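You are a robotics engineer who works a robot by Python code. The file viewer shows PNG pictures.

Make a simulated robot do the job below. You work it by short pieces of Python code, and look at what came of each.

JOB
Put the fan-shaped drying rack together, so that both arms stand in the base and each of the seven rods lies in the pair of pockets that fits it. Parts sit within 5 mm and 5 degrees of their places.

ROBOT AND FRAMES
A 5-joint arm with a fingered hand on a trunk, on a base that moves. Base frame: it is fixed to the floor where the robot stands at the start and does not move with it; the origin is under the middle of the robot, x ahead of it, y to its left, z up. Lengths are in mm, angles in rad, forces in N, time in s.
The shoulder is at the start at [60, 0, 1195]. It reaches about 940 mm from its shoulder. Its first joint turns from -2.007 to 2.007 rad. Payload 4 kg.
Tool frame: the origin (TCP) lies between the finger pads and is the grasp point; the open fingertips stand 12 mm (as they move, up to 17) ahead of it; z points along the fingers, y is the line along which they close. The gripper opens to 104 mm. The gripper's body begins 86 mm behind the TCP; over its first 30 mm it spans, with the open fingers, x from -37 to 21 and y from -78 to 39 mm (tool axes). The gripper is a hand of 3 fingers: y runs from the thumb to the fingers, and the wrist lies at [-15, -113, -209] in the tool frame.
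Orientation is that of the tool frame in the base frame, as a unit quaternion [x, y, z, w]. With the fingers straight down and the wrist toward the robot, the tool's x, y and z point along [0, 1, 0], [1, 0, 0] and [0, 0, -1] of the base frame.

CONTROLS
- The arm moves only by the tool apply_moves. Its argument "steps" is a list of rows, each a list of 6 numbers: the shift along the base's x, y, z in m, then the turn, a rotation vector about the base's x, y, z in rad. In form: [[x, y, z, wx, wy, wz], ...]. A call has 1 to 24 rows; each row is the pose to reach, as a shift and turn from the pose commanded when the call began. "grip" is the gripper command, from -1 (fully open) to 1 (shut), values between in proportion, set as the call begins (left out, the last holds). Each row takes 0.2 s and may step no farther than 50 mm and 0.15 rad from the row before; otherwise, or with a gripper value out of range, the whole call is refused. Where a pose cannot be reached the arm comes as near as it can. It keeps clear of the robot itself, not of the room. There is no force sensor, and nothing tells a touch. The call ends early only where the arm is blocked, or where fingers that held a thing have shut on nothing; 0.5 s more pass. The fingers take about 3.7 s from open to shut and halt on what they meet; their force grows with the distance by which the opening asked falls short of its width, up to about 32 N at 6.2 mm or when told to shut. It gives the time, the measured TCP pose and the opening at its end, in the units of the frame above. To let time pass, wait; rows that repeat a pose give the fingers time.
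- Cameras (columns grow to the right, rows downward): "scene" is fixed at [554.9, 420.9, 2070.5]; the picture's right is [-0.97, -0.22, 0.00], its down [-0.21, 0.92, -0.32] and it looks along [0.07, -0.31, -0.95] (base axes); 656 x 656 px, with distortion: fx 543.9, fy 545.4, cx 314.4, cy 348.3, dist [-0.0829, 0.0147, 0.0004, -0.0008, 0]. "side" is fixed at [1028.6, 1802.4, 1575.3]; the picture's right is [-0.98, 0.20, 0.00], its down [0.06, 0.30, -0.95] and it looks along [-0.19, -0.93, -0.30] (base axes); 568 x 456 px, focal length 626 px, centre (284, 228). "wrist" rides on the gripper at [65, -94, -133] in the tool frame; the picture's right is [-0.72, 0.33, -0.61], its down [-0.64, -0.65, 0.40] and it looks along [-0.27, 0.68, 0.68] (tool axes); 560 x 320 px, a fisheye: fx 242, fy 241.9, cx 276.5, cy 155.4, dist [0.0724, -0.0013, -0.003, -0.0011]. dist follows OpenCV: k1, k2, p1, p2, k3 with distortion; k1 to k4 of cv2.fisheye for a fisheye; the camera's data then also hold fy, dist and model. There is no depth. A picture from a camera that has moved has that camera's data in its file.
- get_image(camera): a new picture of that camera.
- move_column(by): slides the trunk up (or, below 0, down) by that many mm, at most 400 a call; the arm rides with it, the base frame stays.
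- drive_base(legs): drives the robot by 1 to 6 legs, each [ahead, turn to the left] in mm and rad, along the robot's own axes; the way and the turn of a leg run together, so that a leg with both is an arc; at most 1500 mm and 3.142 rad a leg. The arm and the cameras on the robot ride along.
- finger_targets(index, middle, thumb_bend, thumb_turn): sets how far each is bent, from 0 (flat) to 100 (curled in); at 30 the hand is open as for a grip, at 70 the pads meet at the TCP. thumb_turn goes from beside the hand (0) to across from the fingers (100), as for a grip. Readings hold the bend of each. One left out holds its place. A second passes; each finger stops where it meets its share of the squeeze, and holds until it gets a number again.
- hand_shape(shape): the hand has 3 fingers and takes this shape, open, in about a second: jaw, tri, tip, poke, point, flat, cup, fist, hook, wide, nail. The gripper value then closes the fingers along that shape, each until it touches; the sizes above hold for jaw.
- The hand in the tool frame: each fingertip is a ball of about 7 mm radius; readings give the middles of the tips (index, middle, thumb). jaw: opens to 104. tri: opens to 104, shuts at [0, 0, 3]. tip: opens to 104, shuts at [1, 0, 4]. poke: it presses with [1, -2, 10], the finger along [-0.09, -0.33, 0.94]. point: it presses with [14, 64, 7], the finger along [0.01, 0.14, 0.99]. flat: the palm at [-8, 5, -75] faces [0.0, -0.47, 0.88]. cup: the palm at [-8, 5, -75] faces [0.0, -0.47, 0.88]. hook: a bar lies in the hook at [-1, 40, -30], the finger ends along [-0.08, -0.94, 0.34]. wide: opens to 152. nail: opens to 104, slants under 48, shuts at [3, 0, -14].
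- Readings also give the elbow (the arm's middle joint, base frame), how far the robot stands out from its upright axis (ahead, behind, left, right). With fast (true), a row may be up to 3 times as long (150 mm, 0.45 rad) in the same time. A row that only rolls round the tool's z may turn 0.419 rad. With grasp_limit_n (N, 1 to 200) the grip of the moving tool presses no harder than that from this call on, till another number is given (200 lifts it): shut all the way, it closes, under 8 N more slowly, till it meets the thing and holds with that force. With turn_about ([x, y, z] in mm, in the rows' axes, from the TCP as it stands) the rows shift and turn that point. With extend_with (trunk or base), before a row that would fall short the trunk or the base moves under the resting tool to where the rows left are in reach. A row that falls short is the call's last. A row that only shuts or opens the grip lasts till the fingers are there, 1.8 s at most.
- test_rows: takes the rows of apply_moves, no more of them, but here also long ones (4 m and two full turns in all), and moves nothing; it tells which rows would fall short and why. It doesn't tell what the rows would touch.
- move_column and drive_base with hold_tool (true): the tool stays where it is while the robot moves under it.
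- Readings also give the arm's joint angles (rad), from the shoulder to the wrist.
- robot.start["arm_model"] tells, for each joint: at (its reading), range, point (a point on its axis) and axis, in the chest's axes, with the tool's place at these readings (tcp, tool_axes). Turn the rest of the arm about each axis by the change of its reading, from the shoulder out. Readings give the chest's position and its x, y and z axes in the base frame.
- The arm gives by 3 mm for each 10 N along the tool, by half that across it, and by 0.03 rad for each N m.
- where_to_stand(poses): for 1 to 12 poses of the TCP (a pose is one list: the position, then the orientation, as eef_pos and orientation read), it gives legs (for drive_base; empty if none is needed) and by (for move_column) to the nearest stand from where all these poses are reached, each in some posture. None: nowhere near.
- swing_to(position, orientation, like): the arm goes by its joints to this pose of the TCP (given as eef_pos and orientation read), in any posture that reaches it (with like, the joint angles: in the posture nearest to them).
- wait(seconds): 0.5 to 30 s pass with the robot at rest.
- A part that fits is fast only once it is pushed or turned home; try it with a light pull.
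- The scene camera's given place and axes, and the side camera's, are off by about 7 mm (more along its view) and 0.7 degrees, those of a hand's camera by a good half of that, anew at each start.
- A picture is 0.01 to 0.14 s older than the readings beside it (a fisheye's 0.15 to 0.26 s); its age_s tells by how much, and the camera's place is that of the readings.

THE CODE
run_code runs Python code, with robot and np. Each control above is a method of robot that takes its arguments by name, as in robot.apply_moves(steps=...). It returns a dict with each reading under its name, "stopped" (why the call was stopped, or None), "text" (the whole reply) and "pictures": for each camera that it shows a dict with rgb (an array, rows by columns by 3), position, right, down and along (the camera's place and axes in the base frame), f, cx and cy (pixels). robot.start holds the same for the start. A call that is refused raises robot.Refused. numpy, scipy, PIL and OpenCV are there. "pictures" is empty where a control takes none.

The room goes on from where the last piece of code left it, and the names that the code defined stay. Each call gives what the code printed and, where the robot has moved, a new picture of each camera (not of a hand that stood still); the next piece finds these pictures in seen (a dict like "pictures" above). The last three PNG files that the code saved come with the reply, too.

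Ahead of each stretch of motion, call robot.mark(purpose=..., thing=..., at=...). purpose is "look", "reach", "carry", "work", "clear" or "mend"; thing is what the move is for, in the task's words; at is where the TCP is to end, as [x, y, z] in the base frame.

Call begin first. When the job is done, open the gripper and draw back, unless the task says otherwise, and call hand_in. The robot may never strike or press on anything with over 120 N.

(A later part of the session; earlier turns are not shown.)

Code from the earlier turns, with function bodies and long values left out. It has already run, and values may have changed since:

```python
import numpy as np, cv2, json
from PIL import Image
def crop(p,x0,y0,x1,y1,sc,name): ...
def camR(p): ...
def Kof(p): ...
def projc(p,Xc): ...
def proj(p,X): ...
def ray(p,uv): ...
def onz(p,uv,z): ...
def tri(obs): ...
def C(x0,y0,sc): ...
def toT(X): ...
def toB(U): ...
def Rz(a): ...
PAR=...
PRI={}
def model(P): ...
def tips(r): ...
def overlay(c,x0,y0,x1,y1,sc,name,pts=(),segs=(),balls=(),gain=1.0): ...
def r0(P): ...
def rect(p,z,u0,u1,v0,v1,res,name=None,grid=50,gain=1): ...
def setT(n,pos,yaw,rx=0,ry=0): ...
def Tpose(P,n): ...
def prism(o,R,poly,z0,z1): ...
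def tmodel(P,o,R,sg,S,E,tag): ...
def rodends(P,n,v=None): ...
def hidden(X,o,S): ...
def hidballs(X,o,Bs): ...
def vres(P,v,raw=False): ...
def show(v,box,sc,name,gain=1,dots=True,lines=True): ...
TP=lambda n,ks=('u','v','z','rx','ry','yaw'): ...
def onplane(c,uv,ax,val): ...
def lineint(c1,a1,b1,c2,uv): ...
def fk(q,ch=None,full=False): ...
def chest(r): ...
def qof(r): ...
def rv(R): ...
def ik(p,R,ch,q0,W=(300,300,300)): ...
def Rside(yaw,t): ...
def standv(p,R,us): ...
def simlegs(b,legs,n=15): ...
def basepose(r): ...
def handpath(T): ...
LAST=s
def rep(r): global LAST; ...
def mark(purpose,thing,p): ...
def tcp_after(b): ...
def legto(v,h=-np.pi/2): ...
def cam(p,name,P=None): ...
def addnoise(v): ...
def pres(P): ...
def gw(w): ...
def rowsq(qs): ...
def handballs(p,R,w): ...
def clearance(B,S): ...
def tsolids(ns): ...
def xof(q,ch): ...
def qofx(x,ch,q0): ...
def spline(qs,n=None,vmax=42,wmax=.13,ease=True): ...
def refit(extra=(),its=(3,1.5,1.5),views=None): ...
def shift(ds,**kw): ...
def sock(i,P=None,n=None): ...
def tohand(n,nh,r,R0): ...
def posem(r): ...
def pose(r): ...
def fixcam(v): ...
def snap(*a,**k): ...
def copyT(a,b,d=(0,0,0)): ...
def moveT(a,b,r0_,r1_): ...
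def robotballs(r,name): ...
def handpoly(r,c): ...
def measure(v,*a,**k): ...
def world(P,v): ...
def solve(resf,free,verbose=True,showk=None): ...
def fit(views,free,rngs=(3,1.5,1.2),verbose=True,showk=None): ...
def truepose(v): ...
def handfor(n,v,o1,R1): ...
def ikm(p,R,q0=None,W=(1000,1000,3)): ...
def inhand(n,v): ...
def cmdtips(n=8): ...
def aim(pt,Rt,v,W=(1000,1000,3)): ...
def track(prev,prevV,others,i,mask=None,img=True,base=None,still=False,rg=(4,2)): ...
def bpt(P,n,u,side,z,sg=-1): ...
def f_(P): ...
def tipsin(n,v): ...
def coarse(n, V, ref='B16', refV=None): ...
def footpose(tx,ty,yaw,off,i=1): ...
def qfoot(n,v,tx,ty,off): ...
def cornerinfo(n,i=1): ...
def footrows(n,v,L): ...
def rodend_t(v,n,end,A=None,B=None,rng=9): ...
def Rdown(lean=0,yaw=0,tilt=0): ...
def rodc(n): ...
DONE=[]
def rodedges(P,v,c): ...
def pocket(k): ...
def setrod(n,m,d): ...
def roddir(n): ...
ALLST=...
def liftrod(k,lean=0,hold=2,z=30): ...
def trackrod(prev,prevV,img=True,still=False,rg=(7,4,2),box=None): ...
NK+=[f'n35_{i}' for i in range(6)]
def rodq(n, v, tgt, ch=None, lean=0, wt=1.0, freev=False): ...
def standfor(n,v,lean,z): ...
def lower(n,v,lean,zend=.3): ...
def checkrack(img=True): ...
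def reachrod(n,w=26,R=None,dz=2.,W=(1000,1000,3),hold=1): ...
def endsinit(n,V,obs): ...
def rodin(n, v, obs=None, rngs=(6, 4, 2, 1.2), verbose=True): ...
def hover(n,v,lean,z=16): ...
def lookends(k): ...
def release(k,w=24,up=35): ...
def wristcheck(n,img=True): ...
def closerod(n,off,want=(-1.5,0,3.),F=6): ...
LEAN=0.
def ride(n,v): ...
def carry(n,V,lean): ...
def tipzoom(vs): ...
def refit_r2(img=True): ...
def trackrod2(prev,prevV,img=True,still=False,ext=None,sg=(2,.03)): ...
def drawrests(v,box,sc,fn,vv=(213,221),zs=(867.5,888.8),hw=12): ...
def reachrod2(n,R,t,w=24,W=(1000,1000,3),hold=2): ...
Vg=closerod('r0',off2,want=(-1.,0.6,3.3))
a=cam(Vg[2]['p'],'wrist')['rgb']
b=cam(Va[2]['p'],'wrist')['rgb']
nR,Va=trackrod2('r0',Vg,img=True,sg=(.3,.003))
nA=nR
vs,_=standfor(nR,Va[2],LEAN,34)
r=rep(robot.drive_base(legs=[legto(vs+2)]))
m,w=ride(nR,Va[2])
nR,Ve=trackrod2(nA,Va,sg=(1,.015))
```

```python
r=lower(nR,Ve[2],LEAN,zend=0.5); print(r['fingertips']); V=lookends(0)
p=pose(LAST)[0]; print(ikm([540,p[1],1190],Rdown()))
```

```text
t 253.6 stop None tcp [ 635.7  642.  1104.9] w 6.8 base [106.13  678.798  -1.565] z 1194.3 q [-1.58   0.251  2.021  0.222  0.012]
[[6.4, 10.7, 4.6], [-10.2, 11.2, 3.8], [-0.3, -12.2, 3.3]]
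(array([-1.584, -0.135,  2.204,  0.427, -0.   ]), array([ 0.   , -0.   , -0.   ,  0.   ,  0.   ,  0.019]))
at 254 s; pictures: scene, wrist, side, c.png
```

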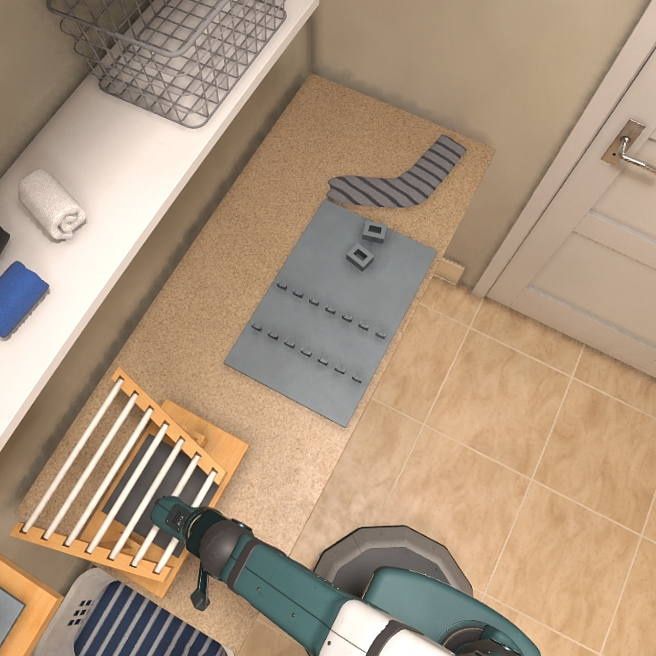

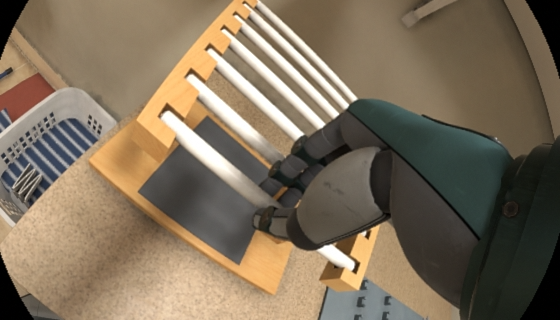

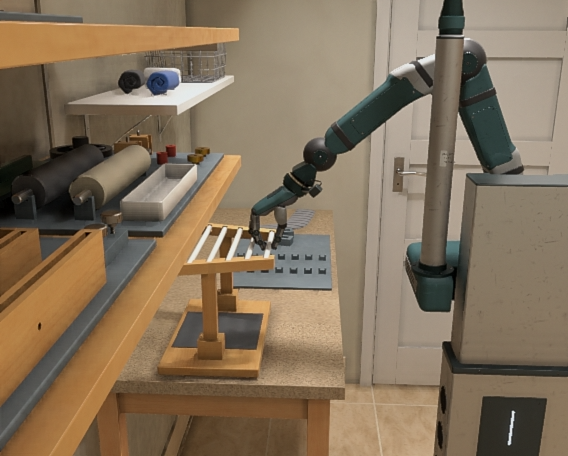

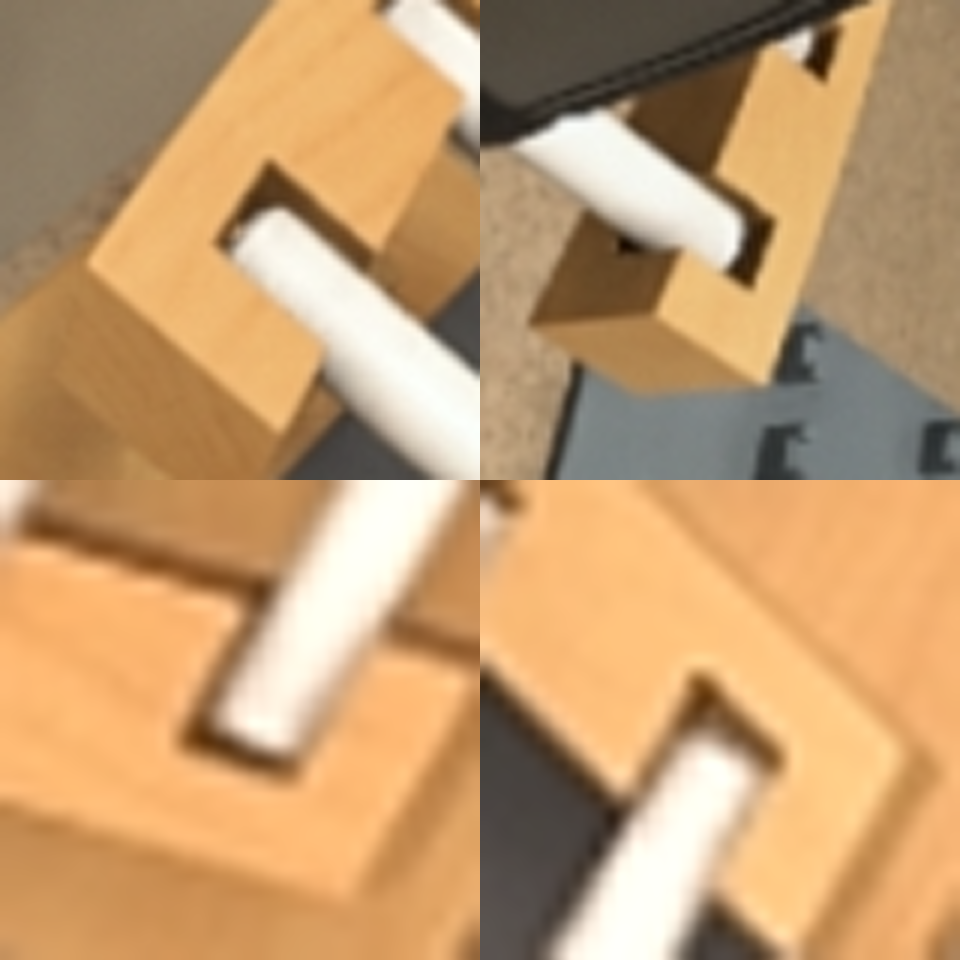

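```python
p=pose(LAST)[0]; end=np.array([520,p[1],1180.]); print(ikm(end,Rdown()))
release(0)
mark('clear','drying rack',end)
Q=spline([ikm(p+[-35,0,62],Rdown())[0],ikm(end,Rdown())[0]],n=7)
r=rep(robot.apply_moves(steps=rowsq(Q),grip=-1,grasp_limit_n=200))
V=checkrack()
```

```text
(array([-1.585, -0.182,  2.279,  0.399, -0.   ]), array([ 0.  , -0.  , -0.  ,  0.  ,  0.  ,  0.02]))
t 254.6 stop None tcp [ 635.   641.9 1104.8] w 24.1 base [106.034 678.772  -1.565] z 1194.3 q [-1.58   0.25   2.023  0.222  0.012]
[[7.3, 20.3, 3.4], [-10.6, 18.4, 3.2], [-0.4, -20.2, 3.0]]
t 255.7 stop None tcp [ 635.2  641.  1140.1] w 25.9 base [106.227 678.824  -1.565] z 1194.3 q [-1.578  0.194  1.983  0.316  0.01 ]
t 257.6 stop None tcp [ 520.4  641.3 1179.1] w 95.2 base [106.35  678.753  -1.565] z 1194.3 q [-1.583 -0.18   2.279  0.4    0.005]
rms 0.44 1131 AFu=756.31(0.3) AFv=765.60(0.4) AFz=885.74(0.1) AFrx=0.0004(0.002) AFry=-0.0012(0.001) AFyaw=0.0021(0.001) BFu=757.01(0.3) BFv=514.67(0.7) BFz=885.41(0.2) BFrx=-0.0014(0.003) BFry=-0.0013(0.002) BFyaw=0.0019(0.001)
[879, 252] [0.21, 0.22]
r6F du [-0.1 -0.3] dv 0.2 len 309.6
r5F du [-0.3 -0.5] dv 0.5 len 289.6
r4F du [-0.2 -0.4] dv 0.3 len 269.5
r3F du [-0.3 -0.5] dv 1.2 len 249.6
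r2F du [-0.  -0.1] dv 0.2 len 229.5
r1F du [-0.8 -0.8] dv 0.5 len 209.5
r0F du [ 0.  -0.1] dv 0.7 len 189.4
at 258 s; pictures: scene, wrist, side, c.png
```

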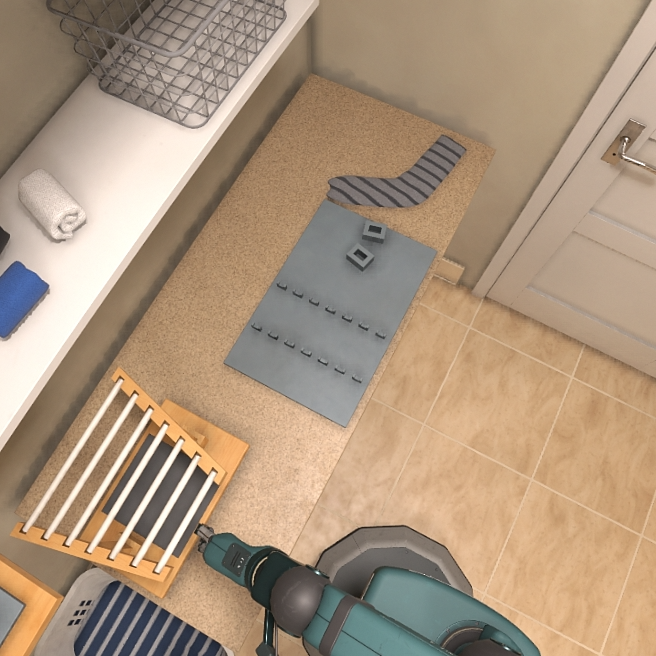

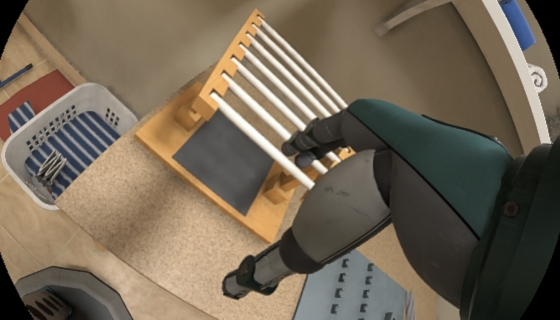

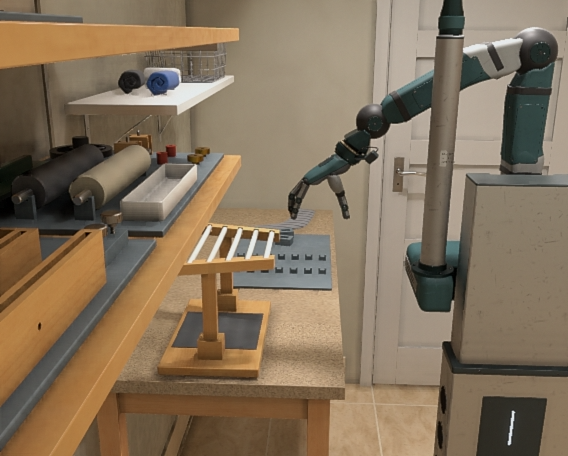

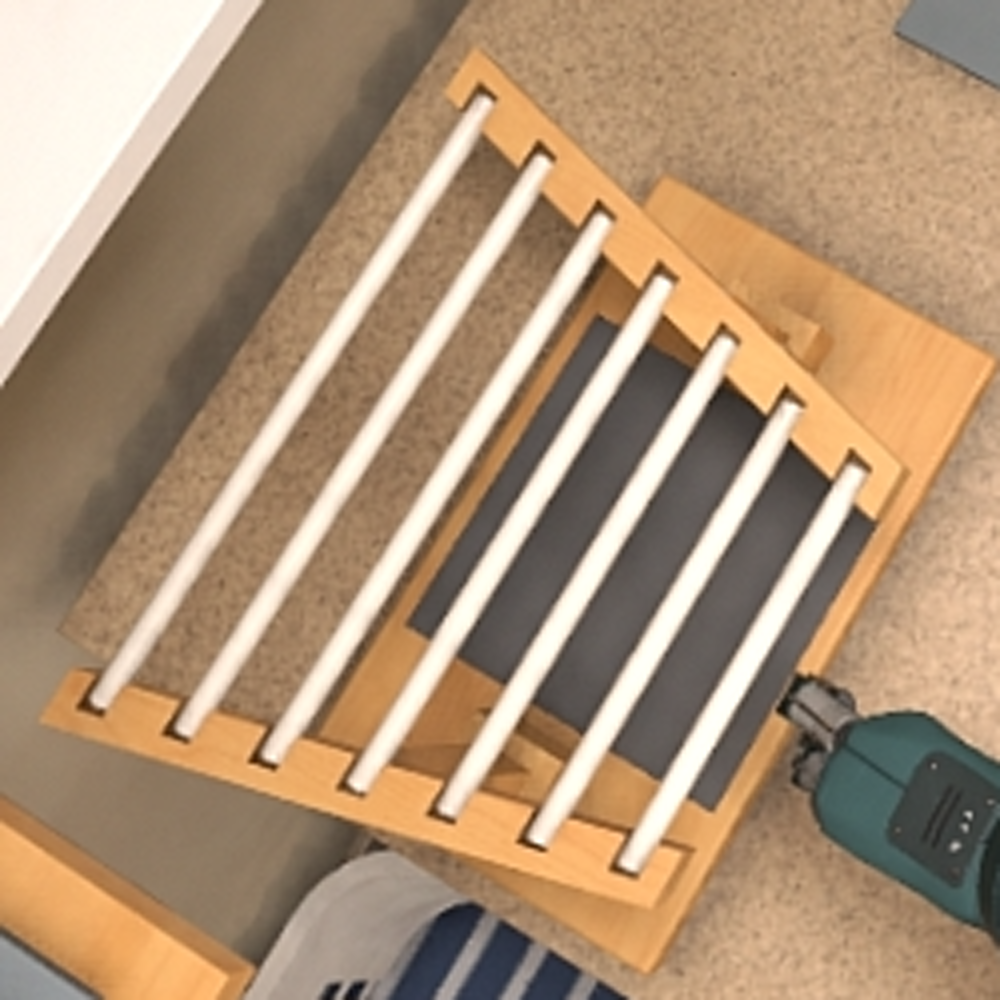

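```python
V=snap(T=['AF','BF'],empty='AB',rods=list(DONE),ends=False);nk=addnoise(V[2]);del NK[-6:]
for k in nk: PRI[k]=(0,1 if int(k[-1])<3 else .003)
V[2]['skip']=['x','table']+DONE; fit([V[2]],nk,(3,1.5,1.2))
V[2]['skip']=['x','table']; V[0]['skip']=ALLST
K=[n+k for n in DONE for k in 'uzab']
for k in K: PRI[k]=(PAR[k],5 if k[-1] in 'uz' else .05)
fit([V[0],V[2]],K,(2,1.5),verbose=False)
for n in DONE: print(n,(np.array(rodends(PAR,n))-pocket(int(n[1])))[:,[0,2]].round(1).tolist())
show(V[2],(120,0,380,250),4,'a.png')
S=robot.start['pictures']
Image.fromarray(np.hstack([S['scene']['rgb'],V[0]['p']['rgb']])).save('b.png')
Image.fromarray(np.hstack([S['side']['rgb'],V[1]['p']['rgb']])).save('c.png')
```

```text
rms 0.56 377 n84_0=-0.73(0.2) n84_1=-0.35(0.2) n84_2=0.0668(0.2) n84_3=-0.0000(0.0005) n84_4=0.0011(0.0006) n84_5=-0.0001(0.0006)
[371] [0.3]
r6F [[-0.9, 1.6], [-0.9, 1.6]]
r5F [[-0.9, 1.6], [-0.9, 1.3]]
r4F [[-0.9, 1.7], [-0.9, 1.2]]
r3F [[-0.6, 1.1], [-0.9, 1.3]]
r2F [[0.0, 0.5], [-0.2, 1.0]]
r1F [[-1.0, 1.7], [-0.8, 1.0]]
r0F [[-0.3, 1.4], [-0.3, 0.5]]
at 260 s; pictures: a.png, b.png, c.png
```

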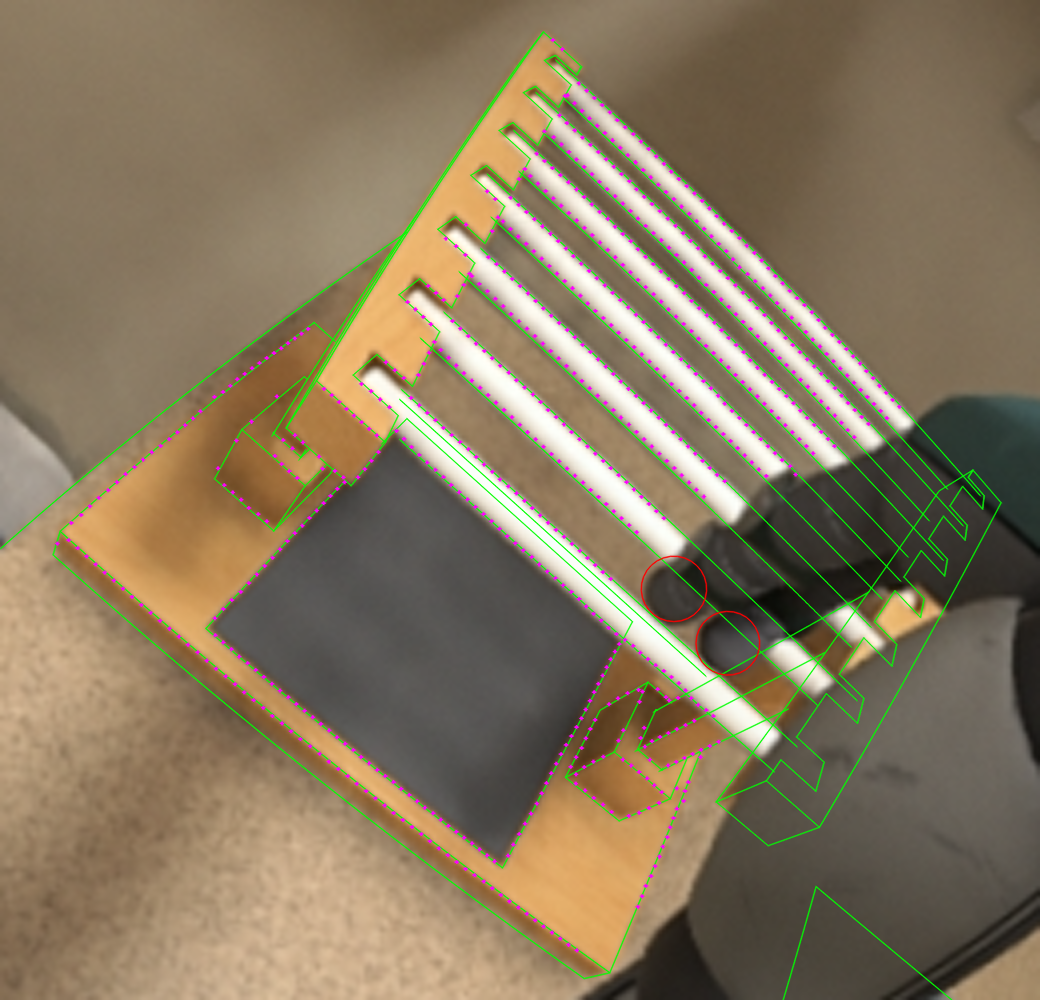

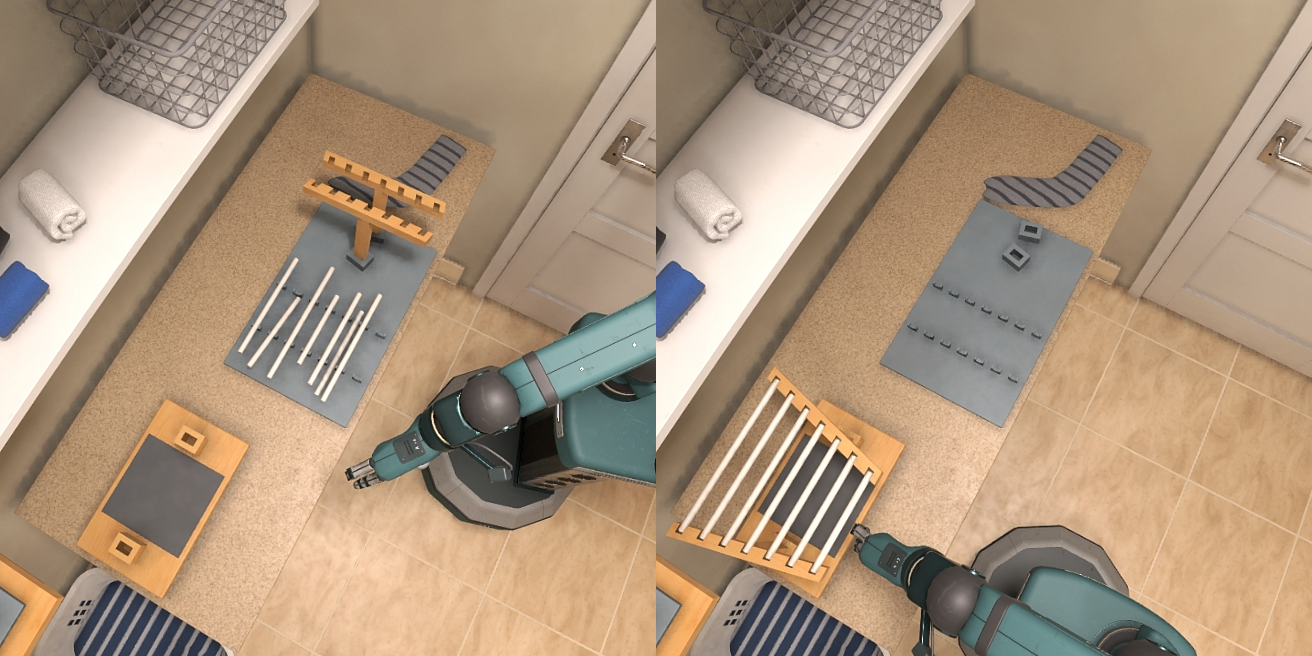

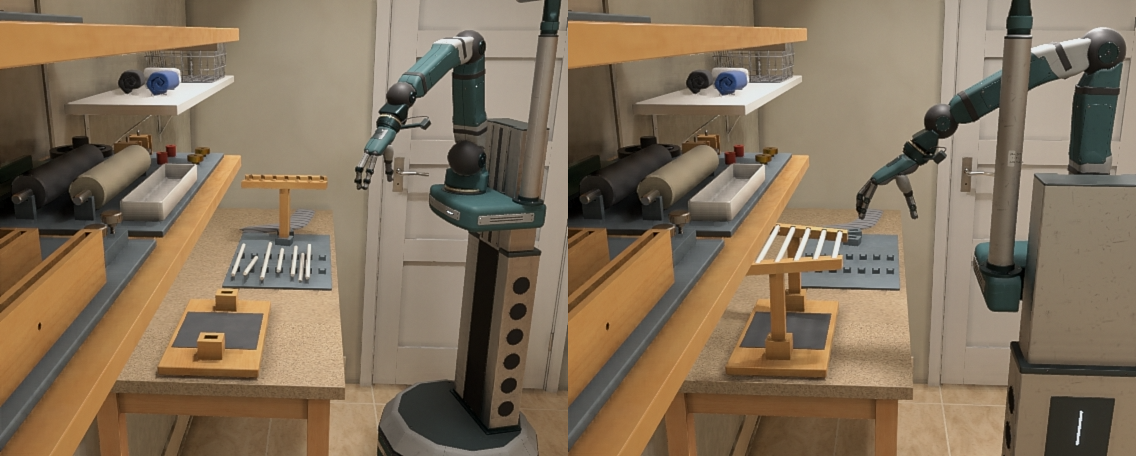

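Request:
hand_in()

```text
Handed in.
```

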